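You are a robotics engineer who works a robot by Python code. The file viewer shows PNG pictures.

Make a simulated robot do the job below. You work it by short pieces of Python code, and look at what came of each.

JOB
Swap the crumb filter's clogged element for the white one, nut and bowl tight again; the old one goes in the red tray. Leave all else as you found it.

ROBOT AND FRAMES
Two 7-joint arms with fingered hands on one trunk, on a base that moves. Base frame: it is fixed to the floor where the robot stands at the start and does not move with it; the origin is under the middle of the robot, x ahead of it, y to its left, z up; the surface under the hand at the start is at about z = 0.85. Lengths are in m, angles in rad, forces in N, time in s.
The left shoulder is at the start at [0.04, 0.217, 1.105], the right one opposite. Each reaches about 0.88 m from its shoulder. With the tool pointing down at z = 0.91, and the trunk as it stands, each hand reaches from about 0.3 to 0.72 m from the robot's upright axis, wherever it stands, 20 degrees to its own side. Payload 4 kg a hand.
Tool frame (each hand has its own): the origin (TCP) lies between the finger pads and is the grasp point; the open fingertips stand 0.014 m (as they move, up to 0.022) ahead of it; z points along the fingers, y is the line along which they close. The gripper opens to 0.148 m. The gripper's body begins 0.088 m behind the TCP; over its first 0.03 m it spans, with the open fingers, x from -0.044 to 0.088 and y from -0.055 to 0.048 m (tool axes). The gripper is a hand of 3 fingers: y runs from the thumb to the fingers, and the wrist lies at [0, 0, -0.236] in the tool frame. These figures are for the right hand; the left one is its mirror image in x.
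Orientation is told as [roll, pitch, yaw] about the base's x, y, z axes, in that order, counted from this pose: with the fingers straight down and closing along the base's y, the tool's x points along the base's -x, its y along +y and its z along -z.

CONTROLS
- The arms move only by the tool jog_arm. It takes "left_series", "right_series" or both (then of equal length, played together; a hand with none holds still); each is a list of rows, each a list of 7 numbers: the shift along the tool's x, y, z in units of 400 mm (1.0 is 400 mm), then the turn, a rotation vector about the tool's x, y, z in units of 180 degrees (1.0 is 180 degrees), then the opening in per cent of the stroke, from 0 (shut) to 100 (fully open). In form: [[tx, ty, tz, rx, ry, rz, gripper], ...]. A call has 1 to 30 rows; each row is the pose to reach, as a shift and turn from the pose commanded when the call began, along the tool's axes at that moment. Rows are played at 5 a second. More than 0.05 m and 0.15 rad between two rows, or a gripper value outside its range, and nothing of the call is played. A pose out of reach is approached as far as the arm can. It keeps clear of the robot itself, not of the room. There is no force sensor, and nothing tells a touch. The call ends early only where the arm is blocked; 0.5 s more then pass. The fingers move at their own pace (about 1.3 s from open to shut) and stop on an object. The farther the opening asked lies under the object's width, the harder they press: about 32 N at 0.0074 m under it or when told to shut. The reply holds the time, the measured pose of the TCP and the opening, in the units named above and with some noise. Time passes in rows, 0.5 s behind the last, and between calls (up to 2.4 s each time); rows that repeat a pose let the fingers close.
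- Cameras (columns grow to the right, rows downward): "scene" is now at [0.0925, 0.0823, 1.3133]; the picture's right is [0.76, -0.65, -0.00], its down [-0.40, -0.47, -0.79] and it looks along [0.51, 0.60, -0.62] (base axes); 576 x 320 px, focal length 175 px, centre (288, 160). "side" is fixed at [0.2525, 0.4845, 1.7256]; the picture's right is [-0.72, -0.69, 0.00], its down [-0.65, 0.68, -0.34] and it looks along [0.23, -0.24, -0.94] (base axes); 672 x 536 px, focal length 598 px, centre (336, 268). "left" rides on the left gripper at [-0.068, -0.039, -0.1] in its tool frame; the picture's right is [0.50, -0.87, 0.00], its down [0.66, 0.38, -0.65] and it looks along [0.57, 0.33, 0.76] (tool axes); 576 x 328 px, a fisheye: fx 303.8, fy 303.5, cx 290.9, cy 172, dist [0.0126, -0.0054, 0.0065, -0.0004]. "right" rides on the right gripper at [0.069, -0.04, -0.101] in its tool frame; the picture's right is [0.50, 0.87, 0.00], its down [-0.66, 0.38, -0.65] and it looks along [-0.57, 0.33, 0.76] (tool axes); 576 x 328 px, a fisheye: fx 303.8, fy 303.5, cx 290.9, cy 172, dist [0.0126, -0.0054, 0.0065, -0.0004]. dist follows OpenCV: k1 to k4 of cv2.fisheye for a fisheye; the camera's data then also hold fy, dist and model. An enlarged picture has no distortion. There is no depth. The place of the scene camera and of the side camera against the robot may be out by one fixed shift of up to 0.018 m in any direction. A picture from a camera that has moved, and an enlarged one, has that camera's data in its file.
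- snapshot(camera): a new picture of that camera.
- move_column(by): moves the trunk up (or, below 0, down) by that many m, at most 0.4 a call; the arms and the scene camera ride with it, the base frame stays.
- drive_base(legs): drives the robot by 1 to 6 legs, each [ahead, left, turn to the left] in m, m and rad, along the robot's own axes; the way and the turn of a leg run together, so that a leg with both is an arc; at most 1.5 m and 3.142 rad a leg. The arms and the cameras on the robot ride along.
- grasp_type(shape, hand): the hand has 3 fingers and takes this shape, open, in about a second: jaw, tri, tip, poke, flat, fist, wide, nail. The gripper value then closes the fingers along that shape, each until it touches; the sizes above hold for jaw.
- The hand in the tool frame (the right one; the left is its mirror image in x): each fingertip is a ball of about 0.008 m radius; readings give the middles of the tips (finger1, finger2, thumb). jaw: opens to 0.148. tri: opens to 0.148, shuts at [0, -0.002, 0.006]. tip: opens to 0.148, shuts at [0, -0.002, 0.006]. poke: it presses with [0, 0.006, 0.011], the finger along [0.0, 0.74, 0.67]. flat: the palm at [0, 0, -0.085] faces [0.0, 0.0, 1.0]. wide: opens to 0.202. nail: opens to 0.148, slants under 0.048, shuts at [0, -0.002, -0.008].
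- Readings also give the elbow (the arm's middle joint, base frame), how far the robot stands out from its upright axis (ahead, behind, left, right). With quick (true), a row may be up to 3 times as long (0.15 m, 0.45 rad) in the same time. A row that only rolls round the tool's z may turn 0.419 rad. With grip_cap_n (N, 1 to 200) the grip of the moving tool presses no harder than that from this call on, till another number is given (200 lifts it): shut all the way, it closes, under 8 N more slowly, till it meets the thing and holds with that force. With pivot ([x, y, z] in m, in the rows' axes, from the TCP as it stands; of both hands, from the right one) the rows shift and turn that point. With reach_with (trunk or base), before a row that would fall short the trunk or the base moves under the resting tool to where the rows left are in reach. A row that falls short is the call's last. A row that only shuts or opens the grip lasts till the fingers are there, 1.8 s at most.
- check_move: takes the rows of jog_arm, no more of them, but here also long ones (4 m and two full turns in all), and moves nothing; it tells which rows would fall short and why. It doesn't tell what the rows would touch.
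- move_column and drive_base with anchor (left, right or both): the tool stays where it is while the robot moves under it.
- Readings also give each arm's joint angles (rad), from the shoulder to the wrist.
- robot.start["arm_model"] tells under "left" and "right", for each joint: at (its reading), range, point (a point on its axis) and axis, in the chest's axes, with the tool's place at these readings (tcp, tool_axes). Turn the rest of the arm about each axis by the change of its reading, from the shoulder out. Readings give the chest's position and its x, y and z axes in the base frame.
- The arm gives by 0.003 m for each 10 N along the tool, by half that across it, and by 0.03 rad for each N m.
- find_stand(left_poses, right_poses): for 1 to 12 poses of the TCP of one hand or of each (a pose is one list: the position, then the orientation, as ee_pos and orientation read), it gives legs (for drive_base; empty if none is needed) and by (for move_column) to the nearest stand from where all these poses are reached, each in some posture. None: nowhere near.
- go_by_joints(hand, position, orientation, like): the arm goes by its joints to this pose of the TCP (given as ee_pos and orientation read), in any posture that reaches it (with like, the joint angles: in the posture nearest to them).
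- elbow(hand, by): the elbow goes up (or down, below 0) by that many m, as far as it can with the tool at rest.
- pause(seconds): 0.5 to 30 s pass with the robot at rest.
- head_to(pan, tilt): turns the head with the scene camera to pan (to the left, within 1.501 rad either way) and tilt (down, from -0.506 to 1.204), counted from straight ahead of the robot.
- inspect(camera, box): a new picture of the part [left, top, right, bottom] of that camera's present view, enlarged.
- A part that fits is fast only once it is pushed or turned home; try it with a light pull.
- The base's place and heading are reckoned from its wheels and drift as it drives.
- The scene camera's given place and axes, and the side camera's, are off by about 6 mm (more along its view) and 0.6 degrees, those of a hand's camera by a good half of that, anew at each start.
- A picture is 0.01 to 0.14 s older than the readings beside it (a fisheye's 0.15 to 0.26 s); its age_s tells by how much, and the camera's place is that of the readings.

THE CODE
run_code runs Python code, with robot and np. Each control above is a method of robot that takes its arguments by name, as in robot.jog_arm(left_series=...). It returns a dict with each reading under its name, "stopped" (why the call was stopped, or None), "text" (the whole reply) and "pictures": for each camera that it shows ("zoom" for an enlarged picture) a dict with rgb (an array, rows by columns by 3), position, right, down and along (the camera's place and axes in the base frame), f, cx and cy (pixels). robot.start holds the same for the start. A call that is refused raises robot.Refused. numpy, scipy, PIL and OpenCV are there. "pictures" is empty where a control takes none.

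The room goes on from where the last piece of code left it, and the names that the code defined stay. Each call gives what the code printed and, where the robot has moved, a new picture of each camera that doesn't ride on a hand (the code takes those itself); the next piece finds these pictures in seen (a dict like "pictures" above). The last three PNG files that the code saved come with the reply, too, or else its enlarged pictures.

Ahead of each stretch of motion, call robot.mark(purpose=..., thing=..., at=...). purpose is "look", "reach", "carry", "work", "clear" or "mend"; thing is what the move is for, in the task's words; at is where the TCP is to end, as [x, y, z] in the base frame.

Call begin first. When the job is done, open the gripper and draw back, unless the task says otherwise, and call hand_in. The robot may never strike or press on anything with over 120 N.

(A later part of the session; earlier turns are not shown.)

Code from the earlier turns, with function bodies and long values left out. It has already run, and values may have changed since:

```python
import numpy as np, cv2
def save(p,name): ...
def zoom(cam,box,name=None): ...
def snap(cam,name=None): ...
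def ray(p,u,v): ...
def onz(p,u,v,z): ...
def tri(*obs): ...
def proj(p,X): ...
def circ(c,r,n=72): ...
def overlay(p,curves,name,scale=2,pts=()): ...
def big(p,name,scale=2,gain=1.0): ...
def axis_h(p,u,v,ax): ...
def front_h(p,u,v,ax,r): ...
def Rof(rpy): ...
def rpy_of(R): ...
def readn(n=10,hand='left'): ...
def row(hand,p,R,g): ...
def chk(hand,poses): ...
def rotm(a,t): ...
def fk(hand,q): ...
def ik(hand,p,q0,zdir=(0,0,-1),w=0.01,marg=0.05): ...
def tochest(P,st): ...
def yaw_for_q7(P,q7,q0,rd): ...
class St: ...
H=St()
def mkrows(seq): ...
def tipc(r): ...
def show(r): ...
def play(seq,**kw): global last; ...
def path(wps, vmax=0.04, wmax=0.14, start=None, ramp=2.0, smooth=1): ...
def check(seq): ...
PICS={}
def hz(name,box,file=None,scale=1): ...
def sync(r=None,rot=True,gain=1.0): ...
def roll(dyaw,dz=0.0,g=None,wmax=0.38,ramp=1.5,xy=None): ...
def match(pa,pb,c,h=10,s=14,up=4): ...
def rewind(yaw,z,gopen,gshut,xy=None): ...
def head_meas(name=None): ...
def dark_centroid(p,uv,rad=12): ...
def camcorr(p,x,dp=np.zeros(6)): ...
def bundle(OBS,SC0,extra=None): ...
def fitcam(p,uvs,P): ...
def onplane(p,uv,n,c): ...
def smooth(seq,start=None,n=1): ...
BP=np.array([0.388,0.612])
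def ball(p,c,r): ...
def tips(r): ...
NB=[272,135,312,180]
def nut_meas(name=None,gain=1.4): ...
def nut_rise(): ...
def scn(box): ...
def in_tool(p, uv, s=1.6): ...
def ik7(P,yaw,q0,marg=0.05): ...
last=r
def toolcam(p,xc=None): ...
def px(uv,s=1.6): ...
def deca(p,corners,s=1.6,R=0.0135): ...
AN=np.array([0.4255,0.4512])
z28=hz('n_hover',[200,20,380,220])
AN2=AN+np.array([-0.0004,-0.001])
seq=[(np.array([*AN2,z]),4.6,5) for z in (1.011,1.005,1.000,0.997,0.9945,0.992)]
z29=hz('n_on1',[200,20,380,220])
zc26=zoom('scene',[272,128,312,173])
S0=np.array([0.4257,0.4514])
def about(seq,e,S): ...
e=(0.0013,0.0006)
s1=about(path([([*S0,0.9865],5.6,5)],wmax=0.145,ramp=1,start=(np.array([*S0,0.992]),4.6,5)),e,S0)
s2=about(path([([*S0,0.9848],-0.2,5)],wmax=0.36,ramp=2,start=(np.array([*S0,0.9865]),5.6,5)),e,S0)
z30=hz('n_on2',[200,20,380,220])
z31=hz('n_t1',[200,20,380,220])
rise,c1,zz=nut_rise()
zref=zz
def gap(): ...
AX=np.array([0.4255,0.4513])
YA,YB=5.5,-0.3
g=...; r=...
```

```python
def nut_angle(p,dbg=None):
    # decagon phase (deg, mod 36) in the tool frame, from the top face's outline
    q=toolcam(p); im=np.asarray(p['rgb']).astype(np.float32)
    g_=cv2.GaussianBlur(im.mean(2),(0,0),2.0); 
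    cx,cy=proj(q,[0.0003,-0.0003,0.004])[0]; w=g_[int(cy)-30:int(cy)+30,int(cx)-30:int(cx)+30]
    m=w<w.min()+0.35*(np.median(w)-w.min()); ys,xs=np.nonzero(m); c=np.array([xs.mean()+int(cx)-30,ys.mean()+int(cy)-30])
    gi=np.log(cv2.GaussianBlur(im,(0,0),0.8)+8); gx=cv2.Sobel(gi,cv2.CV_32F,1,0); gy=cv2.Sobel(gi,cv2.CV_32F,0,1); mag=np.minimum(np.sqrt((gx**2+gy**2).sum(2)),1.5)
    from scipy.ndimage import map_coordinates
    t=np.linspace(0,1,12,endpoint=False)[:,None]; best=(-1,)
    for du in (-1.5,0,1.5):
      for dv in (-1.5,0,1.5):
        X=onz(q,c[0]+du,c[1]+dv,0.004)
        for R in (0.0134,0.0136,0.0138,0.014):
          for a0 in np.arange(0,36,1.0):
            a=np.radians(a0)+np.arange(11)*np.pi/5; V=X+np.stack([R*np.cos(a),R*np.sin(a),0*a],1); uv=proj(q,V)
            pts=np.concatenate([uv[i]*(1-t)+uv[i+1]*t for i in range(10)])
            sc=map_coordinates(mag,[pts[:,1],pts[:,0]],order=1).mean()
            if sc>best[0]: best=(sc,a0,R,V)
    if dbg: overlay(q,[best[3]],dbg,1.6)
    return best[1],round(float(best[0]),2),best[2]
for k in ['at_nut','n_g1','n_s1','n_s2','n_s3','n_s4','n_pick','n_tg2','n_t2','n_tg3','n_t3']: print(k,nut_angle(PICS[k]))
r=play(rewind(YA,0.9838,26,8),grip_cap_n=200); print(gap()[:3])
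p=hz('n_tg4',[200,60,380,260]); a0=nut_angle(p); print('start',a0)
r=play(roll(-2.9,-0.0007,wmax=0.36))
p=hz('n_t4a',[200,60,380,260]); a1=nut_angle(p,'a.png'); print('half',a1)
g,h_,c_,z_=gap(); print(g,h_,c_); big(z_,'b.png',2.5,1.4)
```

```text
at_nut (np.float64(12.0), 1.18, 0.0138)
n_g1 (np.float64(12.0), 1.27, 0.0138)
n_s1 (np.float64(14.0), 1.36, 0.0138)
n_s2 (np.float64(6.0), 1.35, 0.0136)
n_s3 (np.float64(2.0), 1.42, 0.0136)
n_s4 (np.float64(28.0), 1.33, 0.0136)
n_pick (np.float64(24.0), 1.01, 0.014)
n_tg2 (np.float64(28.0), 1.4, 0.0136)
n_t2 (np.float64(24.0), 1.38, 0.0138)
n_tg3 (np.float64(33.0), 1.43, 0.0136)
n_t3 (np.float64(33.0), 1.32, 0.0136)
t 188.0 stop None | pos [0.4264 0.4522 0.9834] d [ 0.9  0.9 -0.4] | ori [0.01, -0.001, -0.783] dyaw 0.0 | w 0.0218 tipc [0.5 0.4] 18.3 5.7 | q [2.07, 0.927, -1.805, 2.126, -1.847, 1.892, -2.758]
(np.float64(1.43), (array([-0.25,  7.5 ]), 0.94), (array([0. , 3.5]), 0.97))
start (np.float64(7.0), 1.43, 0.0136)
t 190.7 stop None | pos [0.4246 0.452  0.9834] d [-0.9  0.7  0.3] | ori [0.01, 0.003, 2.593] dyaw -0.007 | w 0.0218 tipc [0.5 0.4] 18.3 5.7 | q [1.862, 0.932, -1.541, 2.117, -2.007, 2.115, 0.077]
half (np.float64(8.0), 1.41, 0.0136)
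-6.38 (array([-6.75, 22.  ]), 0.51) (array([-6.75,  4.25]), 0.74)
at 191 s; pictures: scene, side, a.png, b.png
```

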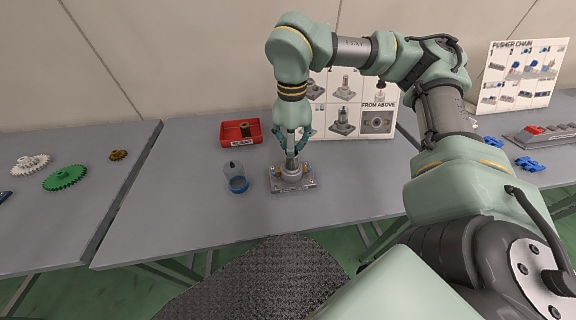

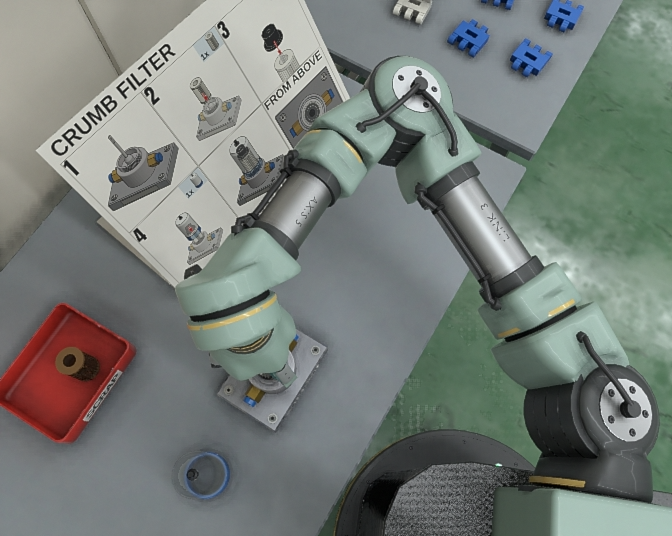

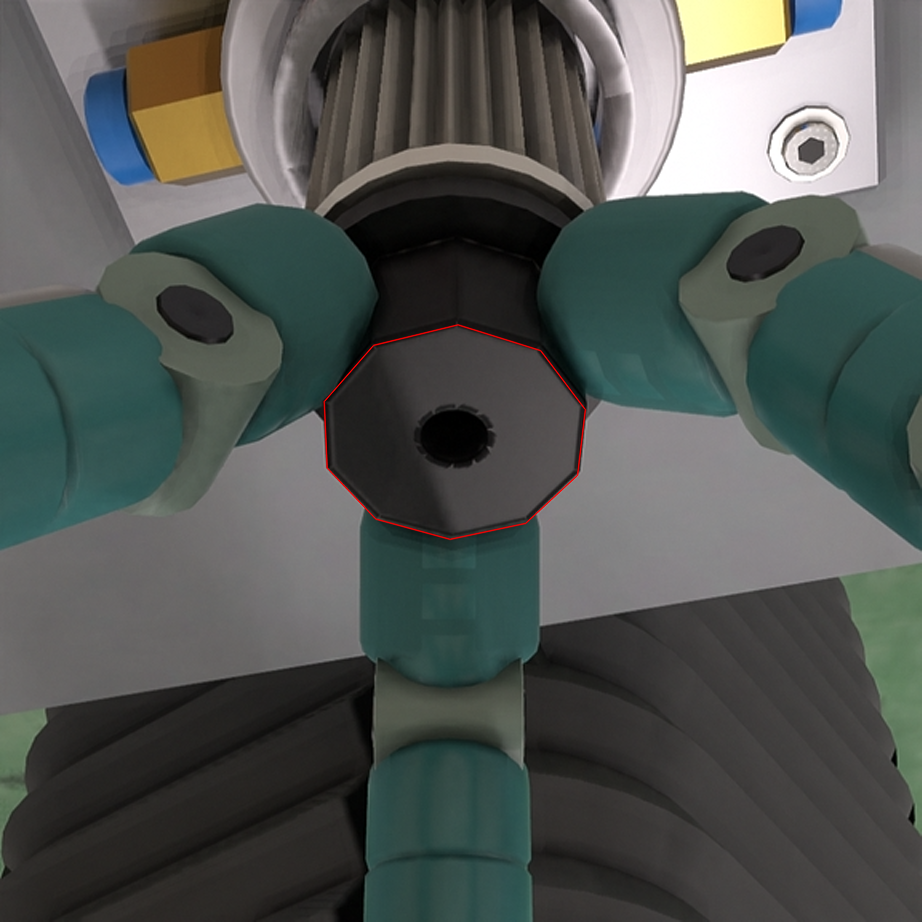

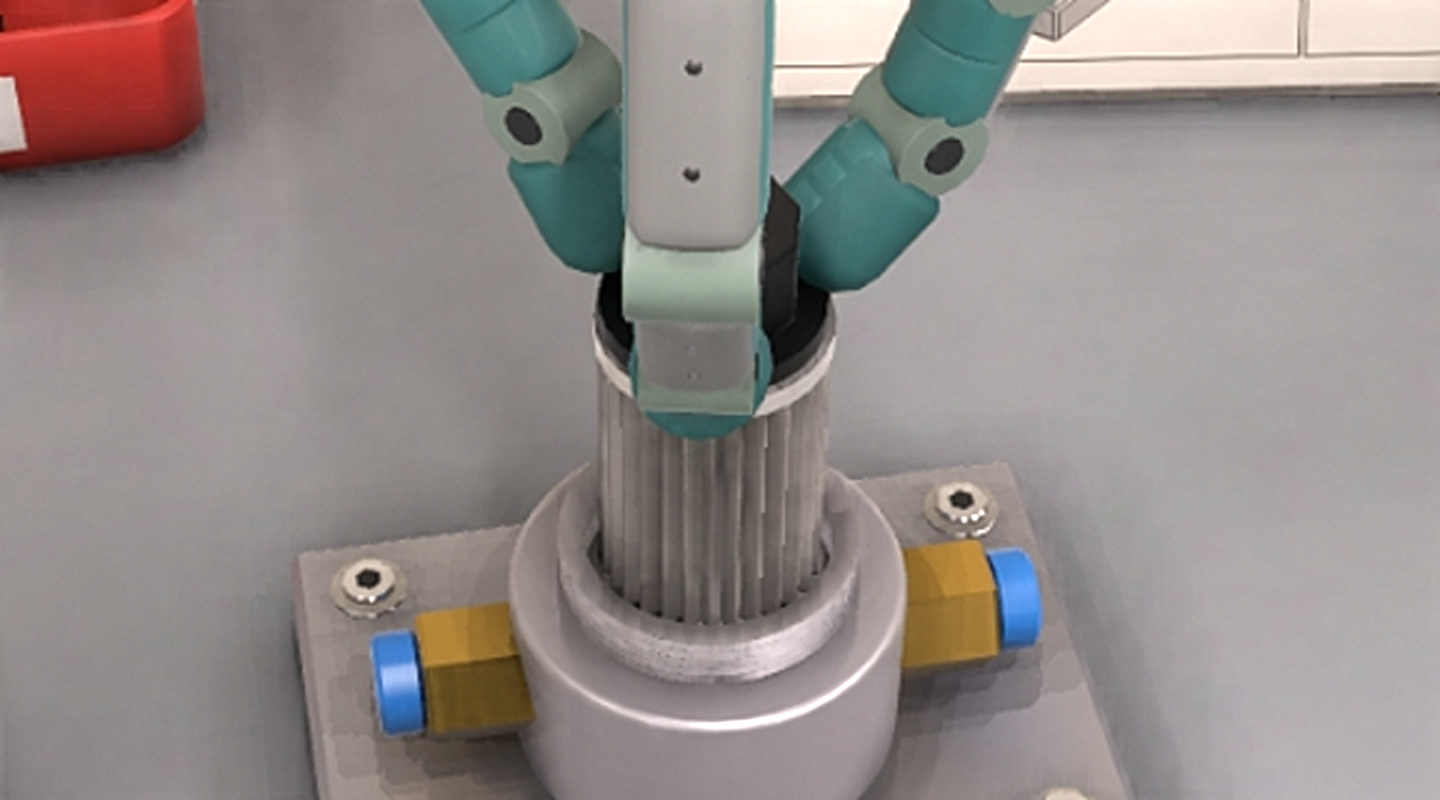

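```python
r=play(roll(-2.9,-0.0007,wmax=0.3))
p=hz('n_t4',[200,60,380,260]); a1=nut_angle(p,'a.png'); print('end',a1)
g,h_,c_,z_=gap(); print(g,h_,c_); big(z_,'b.png',2.5,1.4); print(nut_rise()[:2])
```

```text
t 193.6 stop None | pos [0.4265 0.452  0.9828] d [1.  0.7 0.4] | ori [0.01, 0.003, -0.296] dyaw 0.004 | w 0.022 tipc [0.3 0.8] 17.9 5.6 | q [1.548, 0.897, -1.121, 2.126, -2.342, 2.51, 2.758]
end (np.float64(7.0), 1.29, 0.0136)
0.15 (array([ 0.75, 13.75]), 0.95) (array([1. , 7.5]), 0.98)
(np.float64(0.71), 0.97)
at 194 s; pictures: scene, side, a.png, b.png
```

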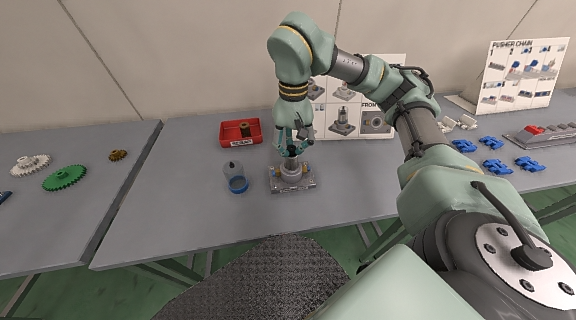

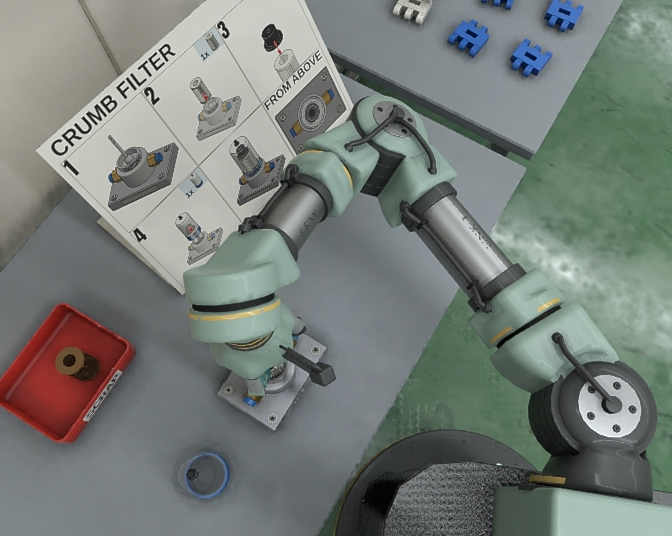

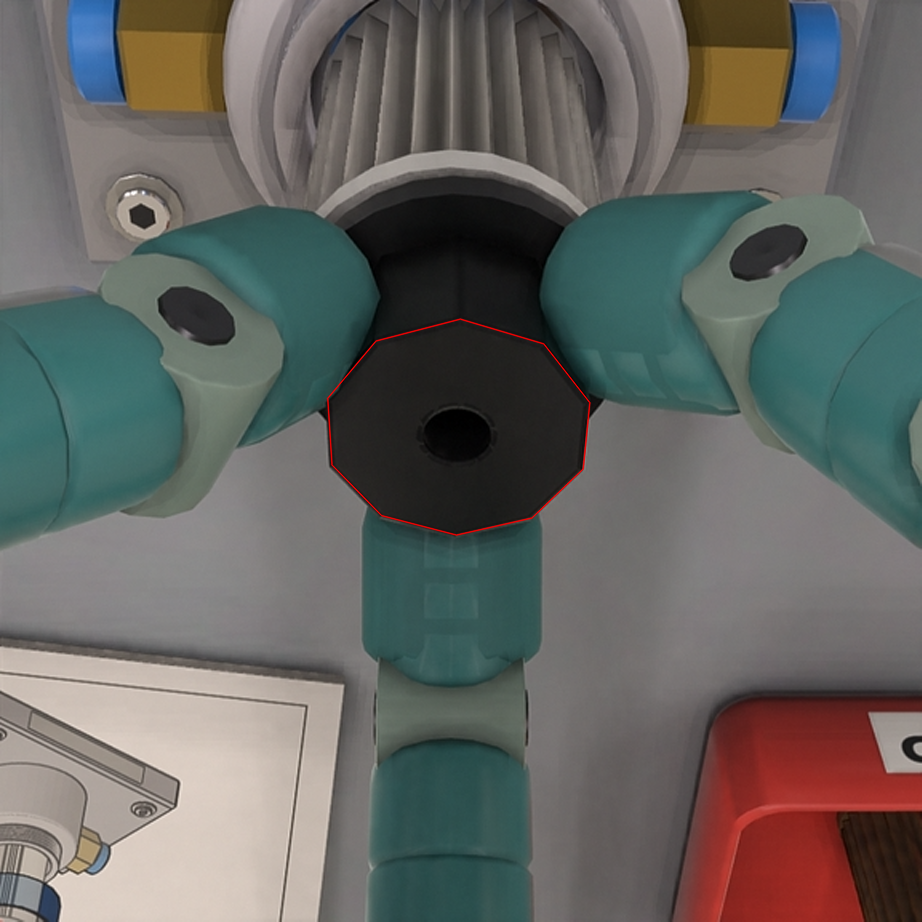

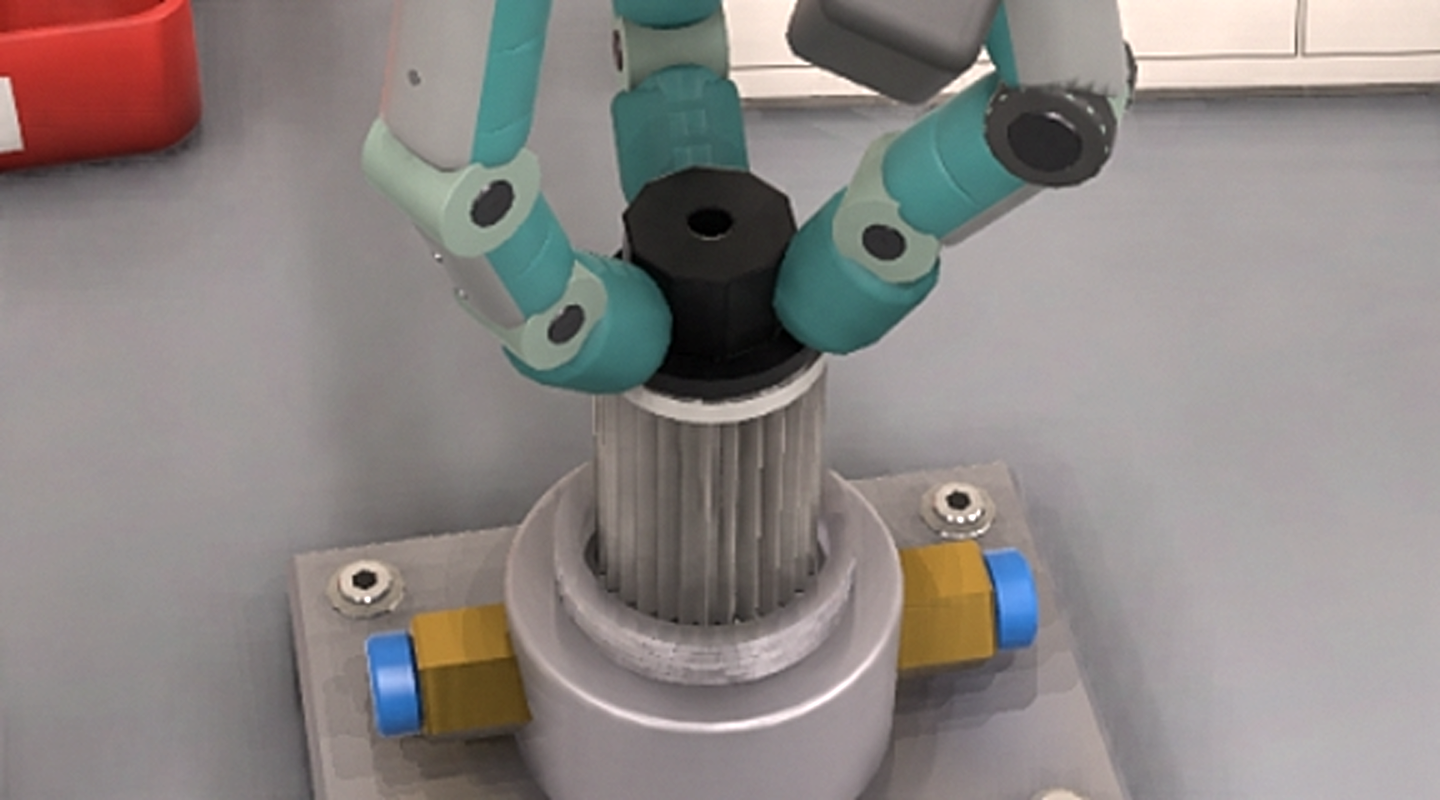

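```python
r=play(rewind(YA,0.9828,26,8))
p=hz('n_tg5',[200,60,380,260]); aprev=nut_angle(p); print('start',aprev)
for j,dy in enumerate((-2.0,-1.4)):
    r=play(roll(dy,-0.0003,wmax=0.3))
    p=hz('n_t5%d'%j,[200,60,380,260]); a1=nut_angle(p,'a.png'); print('yaw',round(H.yaw,2),a1)
    if abs((a1[0]-aprev[0]+18)%36-18)>3 or r['stopped']: break
    aprev=a1
big(zoom('scene',NB),'b.png',2.5,1.4)
```

```text
t 198.8 stop None | pos [0.4263 0.4523 0.9824] d [ 0.8  1.  -0.4] | ori [0.003, 0.0, -0.784] dyaw -0.001 | w 0.0261 tipc [-0.5  1. ] 18.8 4.8 | q [2.063, 0.927, -1.806, 2.128, -1.85, 1.888, -2.752]
start (np.float64(15.0), 1.41, 0.0136)
t 201.2 stop None | pos [0.4247 0.4505 0.9816] d [-0.8 -0.8 -0.9] | ori [0.006, 0.0, -2.79] dyaw -0.007 | w 0.026 tipc [0.5 1.1] 18.9 4.7 | q [1.944, 0.934, -1.649, 2.124, -1.944, 2.025, -0.789]
yaw 3.5 (np.float64(13.0), 1.37, 0.0136)
t 203.2 stop None | pos [0.422  0.4535 0.9819] d [-3.5  2.2 -0.3] | ori [0.001, 0.003, 2.104] dyaw 0.004 | w 0.0256 tipc [3.1 2.3] 18.4 5.0 | q [1.819, 0.932, -1.487, 2.124, -2.04, 2.152, 0.557]
yaw 2.1 (np.float64(31.0), 1.38, 0.0134)
at 203 s; pictures: scene, side, a.png, b.png
```

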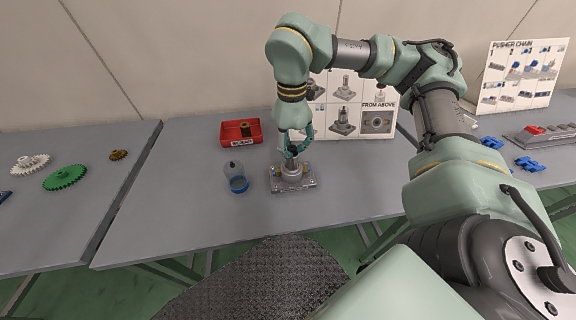

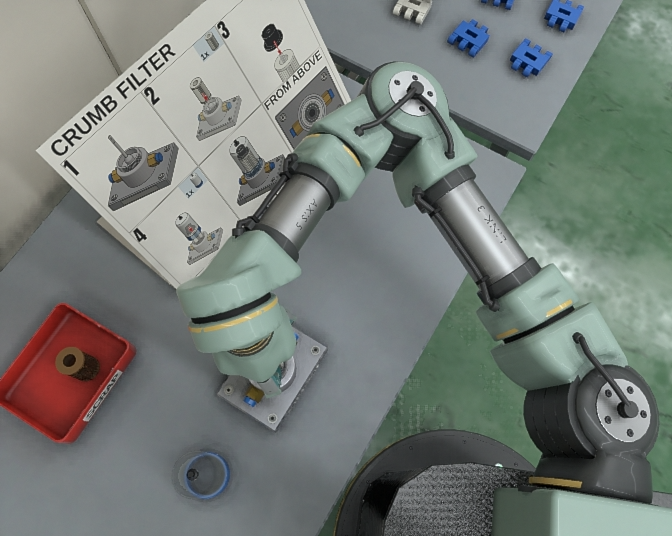

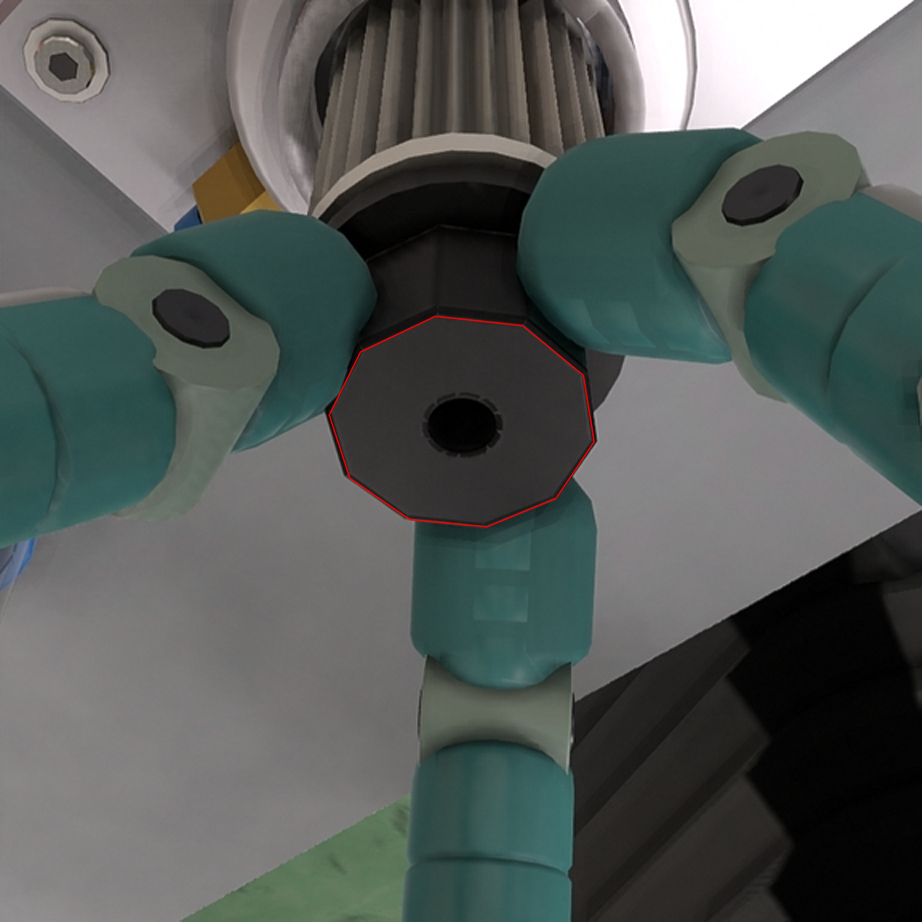

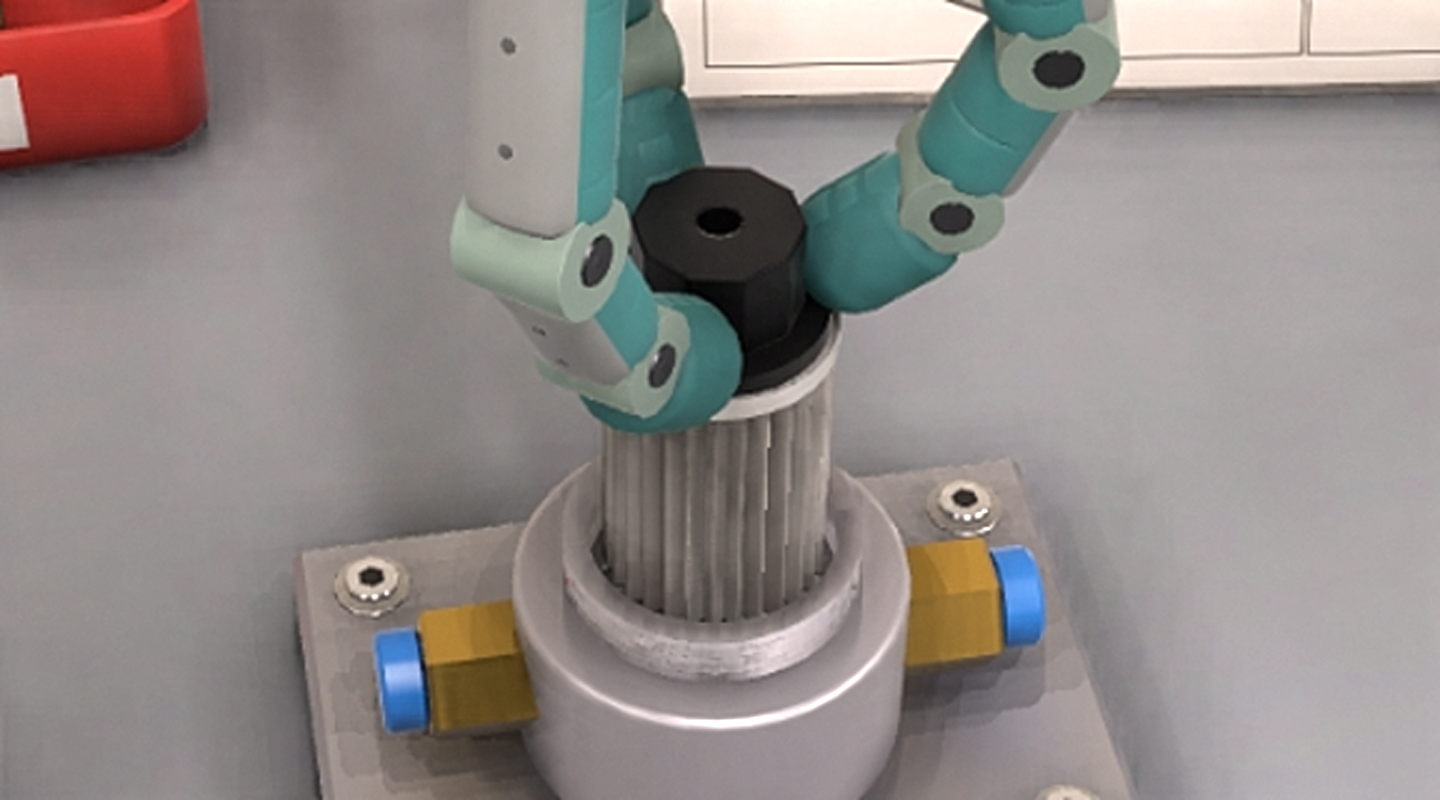

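```python
print(last['right_fingertips'])
zA_=zoom('scene',NB)
r=play(roll(-0.45,0.0,wmax=0.14,ramp=1)); print(r['right_fingertips'])
p=hz('n_t52',[200,60,380,260]); a1=nut_angle(p,'a.png'); print('yaw',round(H.yaw,2),a1)
zB_=zoom('scene',NB); big(zB_,'b.png',2.5,1.4)
```

```text
[[0.0214, 0.0047, 0.0058], [-0.0116, 0.0134, 0.0052], [-0.0001, -0.0158, 0.004]]
t 204.9 stop None | pos [0.4264 0.4525 0.9816] d [ 0.9  1.2 -0.6] | ori [0.0, 0.003, 1.646] dyaw -0.004 | w 0.0247 tipc [2.4 1.4] 18.0 3.8 | q [1.775, 0.929, -1.429, 2.122, -2.084, 2.203, 0.99]
[[0.0202, -0.0014, 0.0057], [-0.0078, 0.0162, 0.0028], [0.0002, -0.0165, 0.0028]]
yaw 1.65 (np.float64(6.0), 1.39, 0.0136)
at 205 s; pictures: scene, side, a.png, b.png
```

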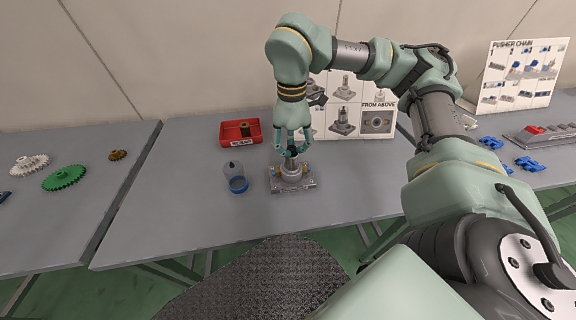

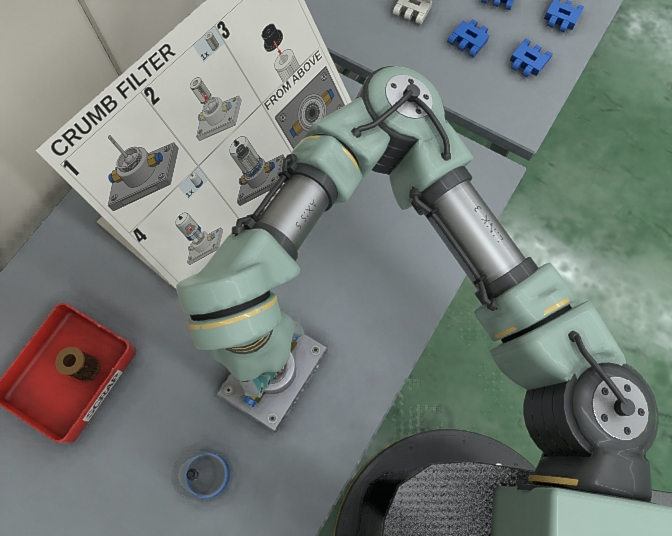

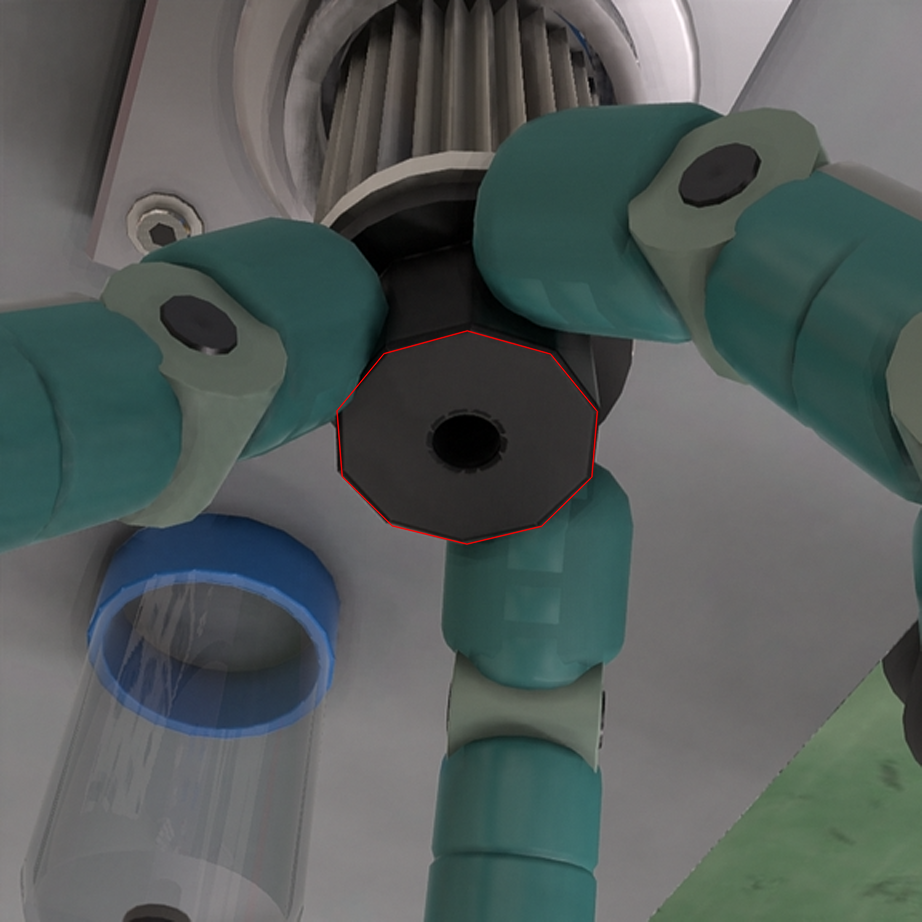

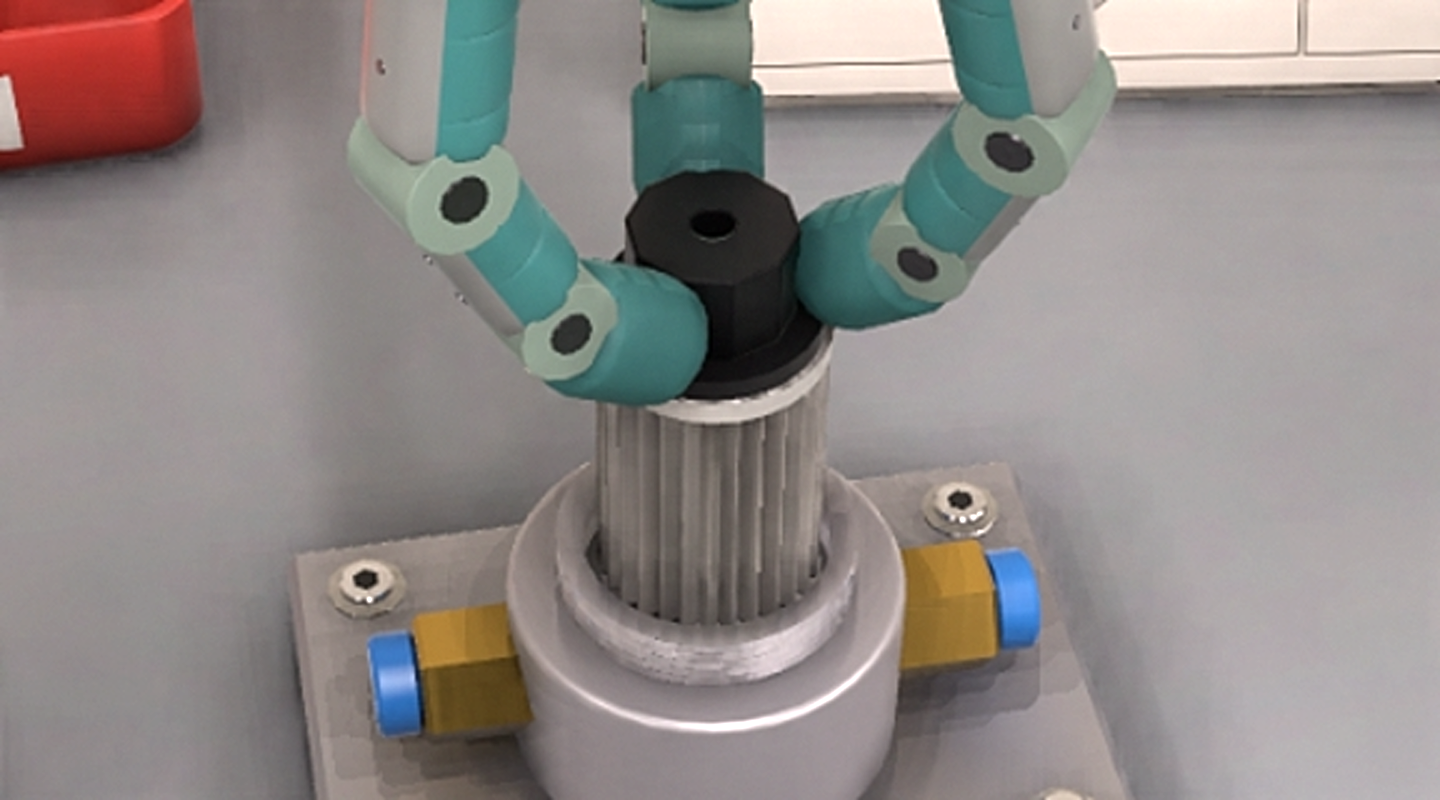

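```python
robot.mark(purpose='clear',thing="the filter's nut, now tight",at=[*AX,1.01])
s1=[(H.p.copy(),H.yaw,30)]+path([([*AX,1.008],1.85,36)],vmax=0.02,ramp=1.0,start=(H.p,H.yaw,30))
r=play(s1)
z32=hz('nut_done',[200,20,380,220]); big(z32,'a.png',1.6,1.2)
D=BP-AX
seq=smooth(path([([*(AX+0.2*D),1.015],2.1,44),([*(AX+0.7*D),1.01],2.6,52),([*(AX+0.97*D),0.99],2.85,54),([*BP,0.965],3.0,54),([*BP,0.9115],3.1,50)],vmax=0.03,wmax=0.145))
print(len(seq),check(seq))
robot.mark(purpose='reach',thing="the filter's bowl on the bench",at=[*BP,0.9115])
r=play(seq)
z33=hz('at_bowl2',[170,0,410,260],'b.png',1.6)
```

```text
t 207.1 stop None | pos [0.426  0.4502 1.0088] d [ 0.5 -1.1  0.8] | ori [0.001, -0.002, 1.851] dyaw 0.001 | w 0.0524 tipc [-0.2  0.5] 34.2 6.0 | q [1.861, 0.923, -1.449, 2.087, -2.037, 2.232, 0.75]
12 every row is in reach
right fingertips at the last pose, as now bent (base frame): [[0.417, 0.594, 0.905], [0.357, 0.596, 0.905], [0.389, 0.646, 0.905]]
t 210.1 stop None | pos [0.3868 0.614  0.9112] d [-1.2  2.  -0.3] | ori [-0.003, 0.001, 3.104] dyaw 0.004 | w 0.0739 tipc [ 0.4 -0.2] 44.5 5.2 | q [1.71, 0.489, -1.616, 1.869, -2.053, 1.883, -0.14]
at 210 s; pictures: scene, side, a.png, b.png
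```

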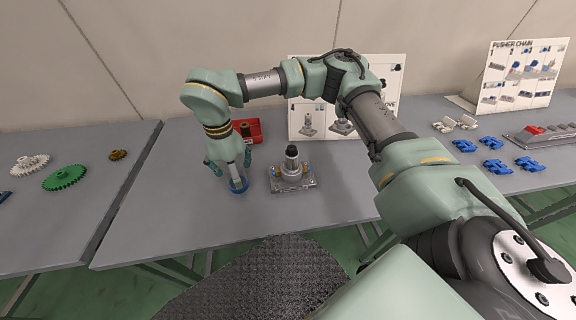

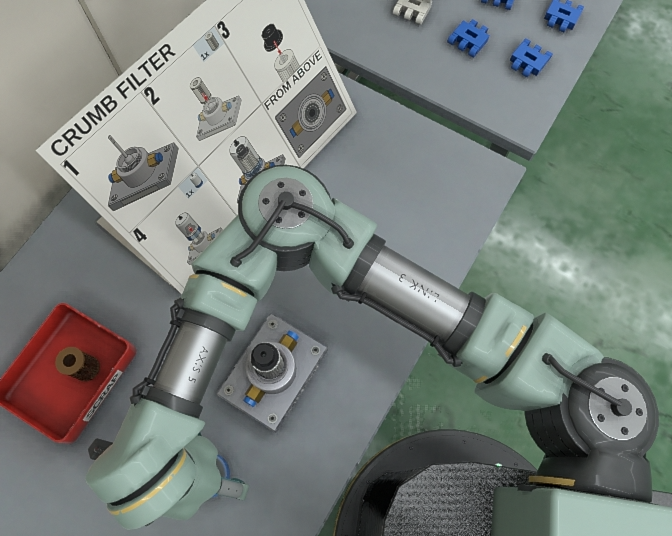

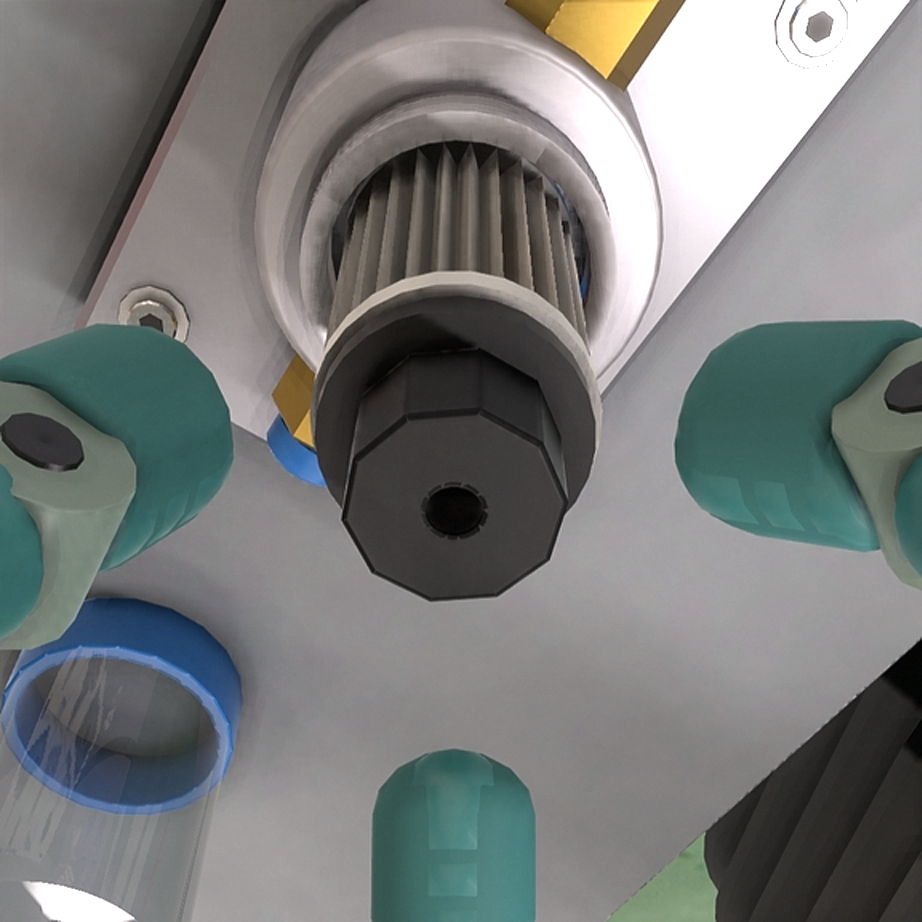

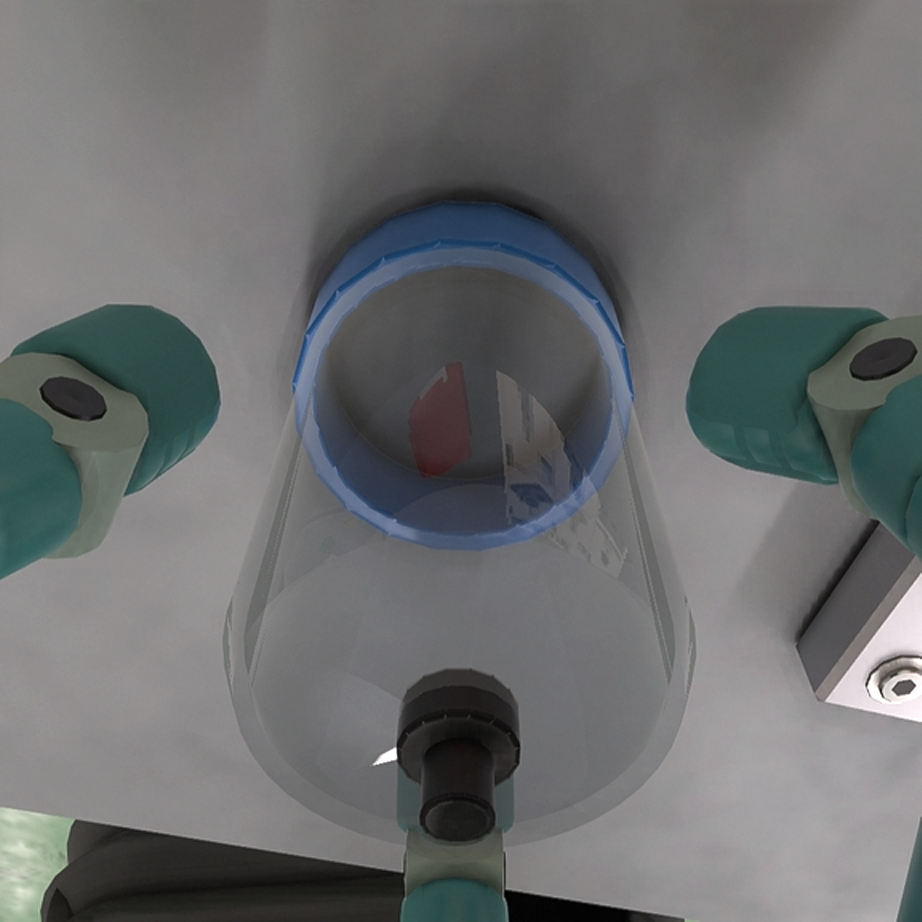

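```python
r=play([(H.p.copy(),H.yaw,28)],grip_cap_n=16)
z34=hz('b_pick',[170,0,410,260])
AB=np.array([0.4253,0.4514]); D=AB-BP
seq=smooth(path([([*BP,0.93],3.15,28),([*(BP+0.12*D),1.0],3.45,28),([*(BP+0.45*D),1.062],3.8,28),([*(BP+0.85*D),1.075],4.15,28),([*AB,1.07],4.3,28),([*AB,1.056],4.3,28)],vmax=0.03,wmax=0.145))
print(len(seq),check(seq))
robot.mark(purpose='carry',thing="the filter's bowl, over the new element",at=[*AB,0.972])
r=play(seq)
z35=hz('b_hover',[170,0,410,260],'a.png',1.6)
zc27=zoom('scene',[262,112,322,190]); big(zc27,'b.png',2.5,1.3)
```

```text
t 211.2 stop None | pos [0.387  0.6139 0.911 ] d [-1.   1.9 -0.5] | ori [-0.002, 0.001, 3.103] dyaw 0.003 | w 0.054 tipc [0.1 0.4] 33.2 5.1 | q [1.71, 0.489, -1.616, 1.868, -2.053, 1.883, -0.14]
12 every row is in reach
right fingertips at the last pose, as now bent (base frame): [[0.452, 0.471, 1.051], [0.428, 0.419, 1.051], [0.395, 0.465, 1.051]]
t 214.1 stop None | pos [0.4259 0.4507 1.0569] d [ 0.6 -0.7  0.9] | ori [0.001, -0.002, -1.984] dyaw -0.001 | w 0.0541 tipc [ 0.1 -0.3] 33.5 4.9 | q [2.185, 0.892, -1.738, 2.009, -1.806, 2.091, -1.709]
at 214 s; pictures: scene, side, a.png, b.png
```

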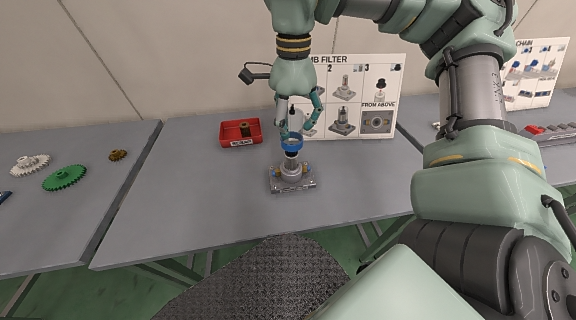

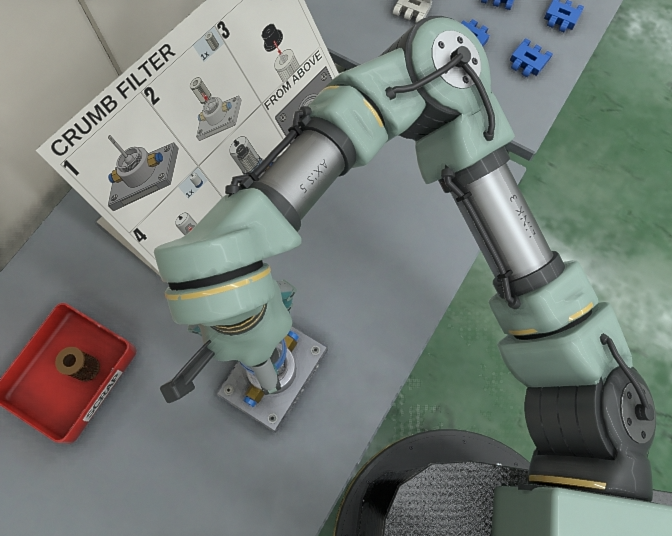

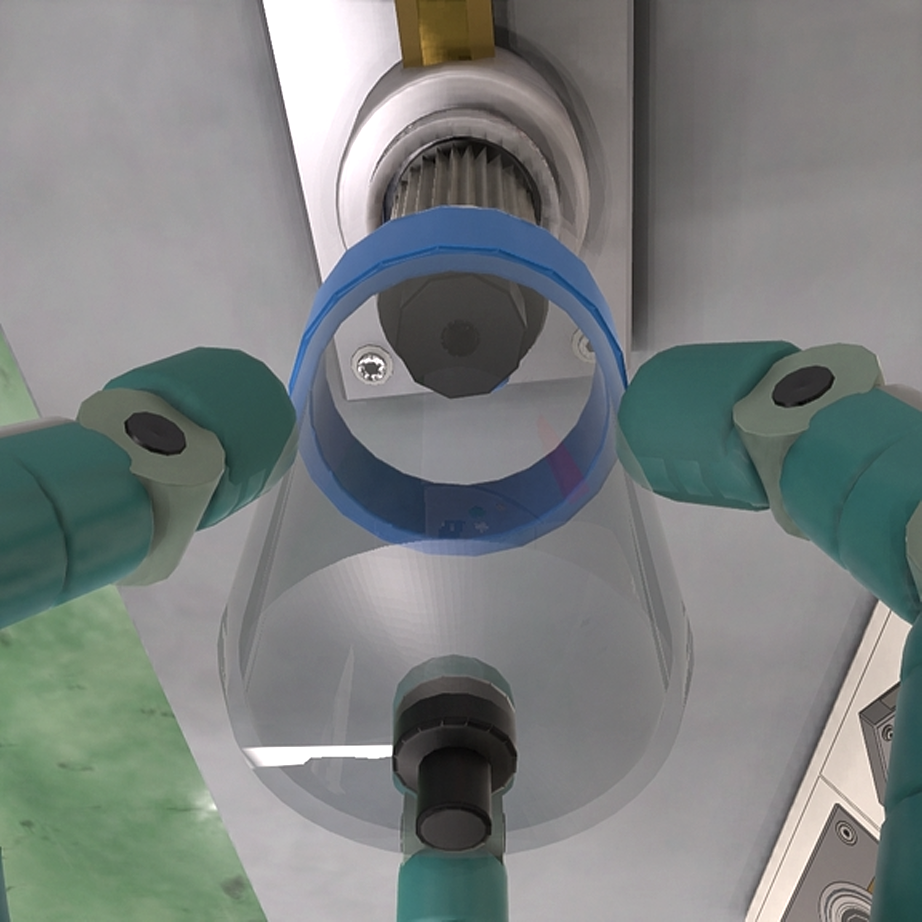

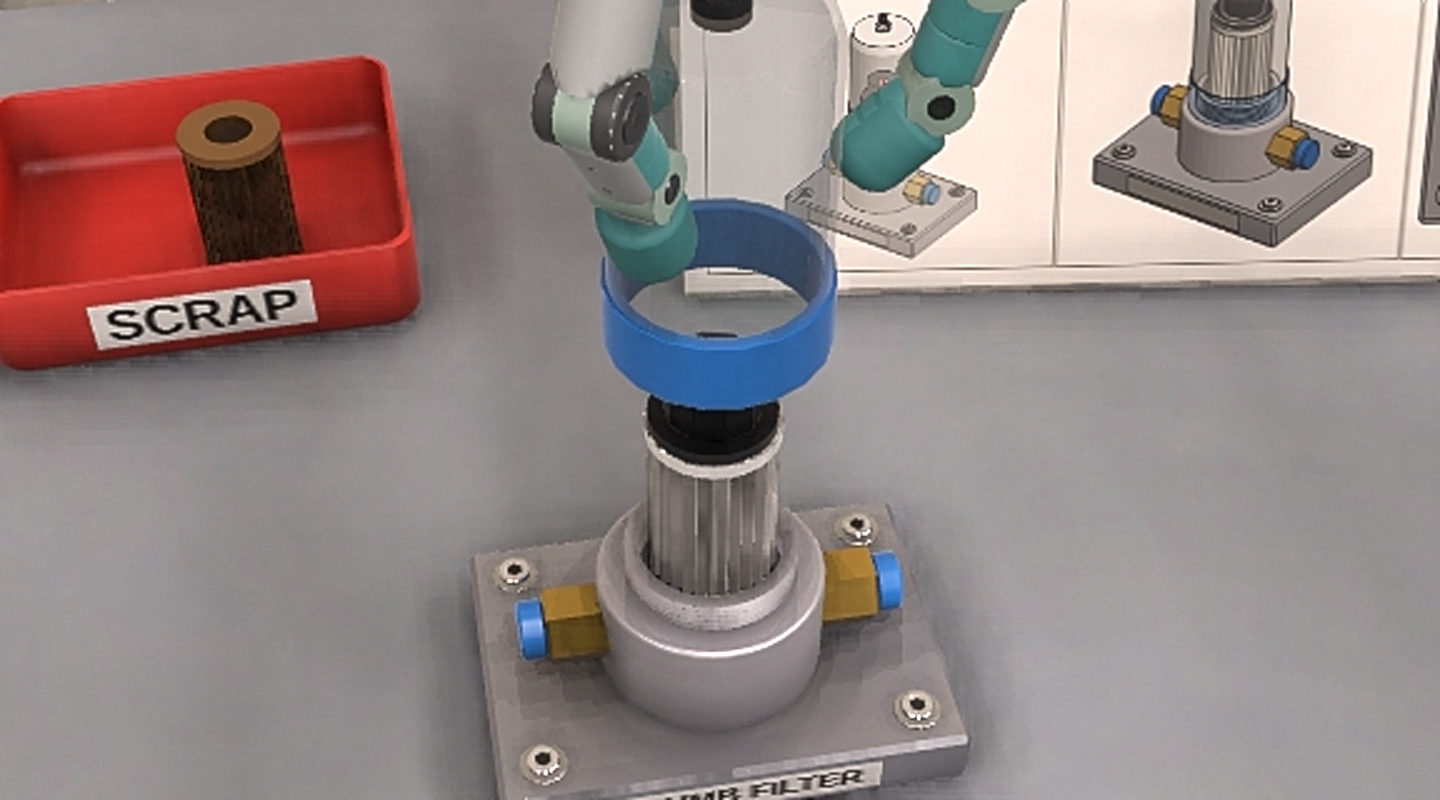

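```python
AB=AB+np.array([0,0.0005])
r=play(path([([*AB,0.981],4.3,28)],vmax=0.014,ramp=2))
z36=hz('b_low',[170,0,410,260],'a.png',1.6)
zc28=zoom('scene',[272,145,312,190]); big(zc28,'b.png',2.5,1.3)
```

```text
t 216.1 stop None | pos [0.4262 0.4511 0.9809] d [ 0.9 -0.8 -0.1] | ori [0.001, 0.0, -1.984] dyaw -0.001 | w 0.054 tipc [0.2 0.1] 33.9 4.9 | q [2.018, 0.93, -1.751, 2.124, -1.881, 1.934, -1.566]
at 216 s; pictures: scene, side, a.png, b.png
```

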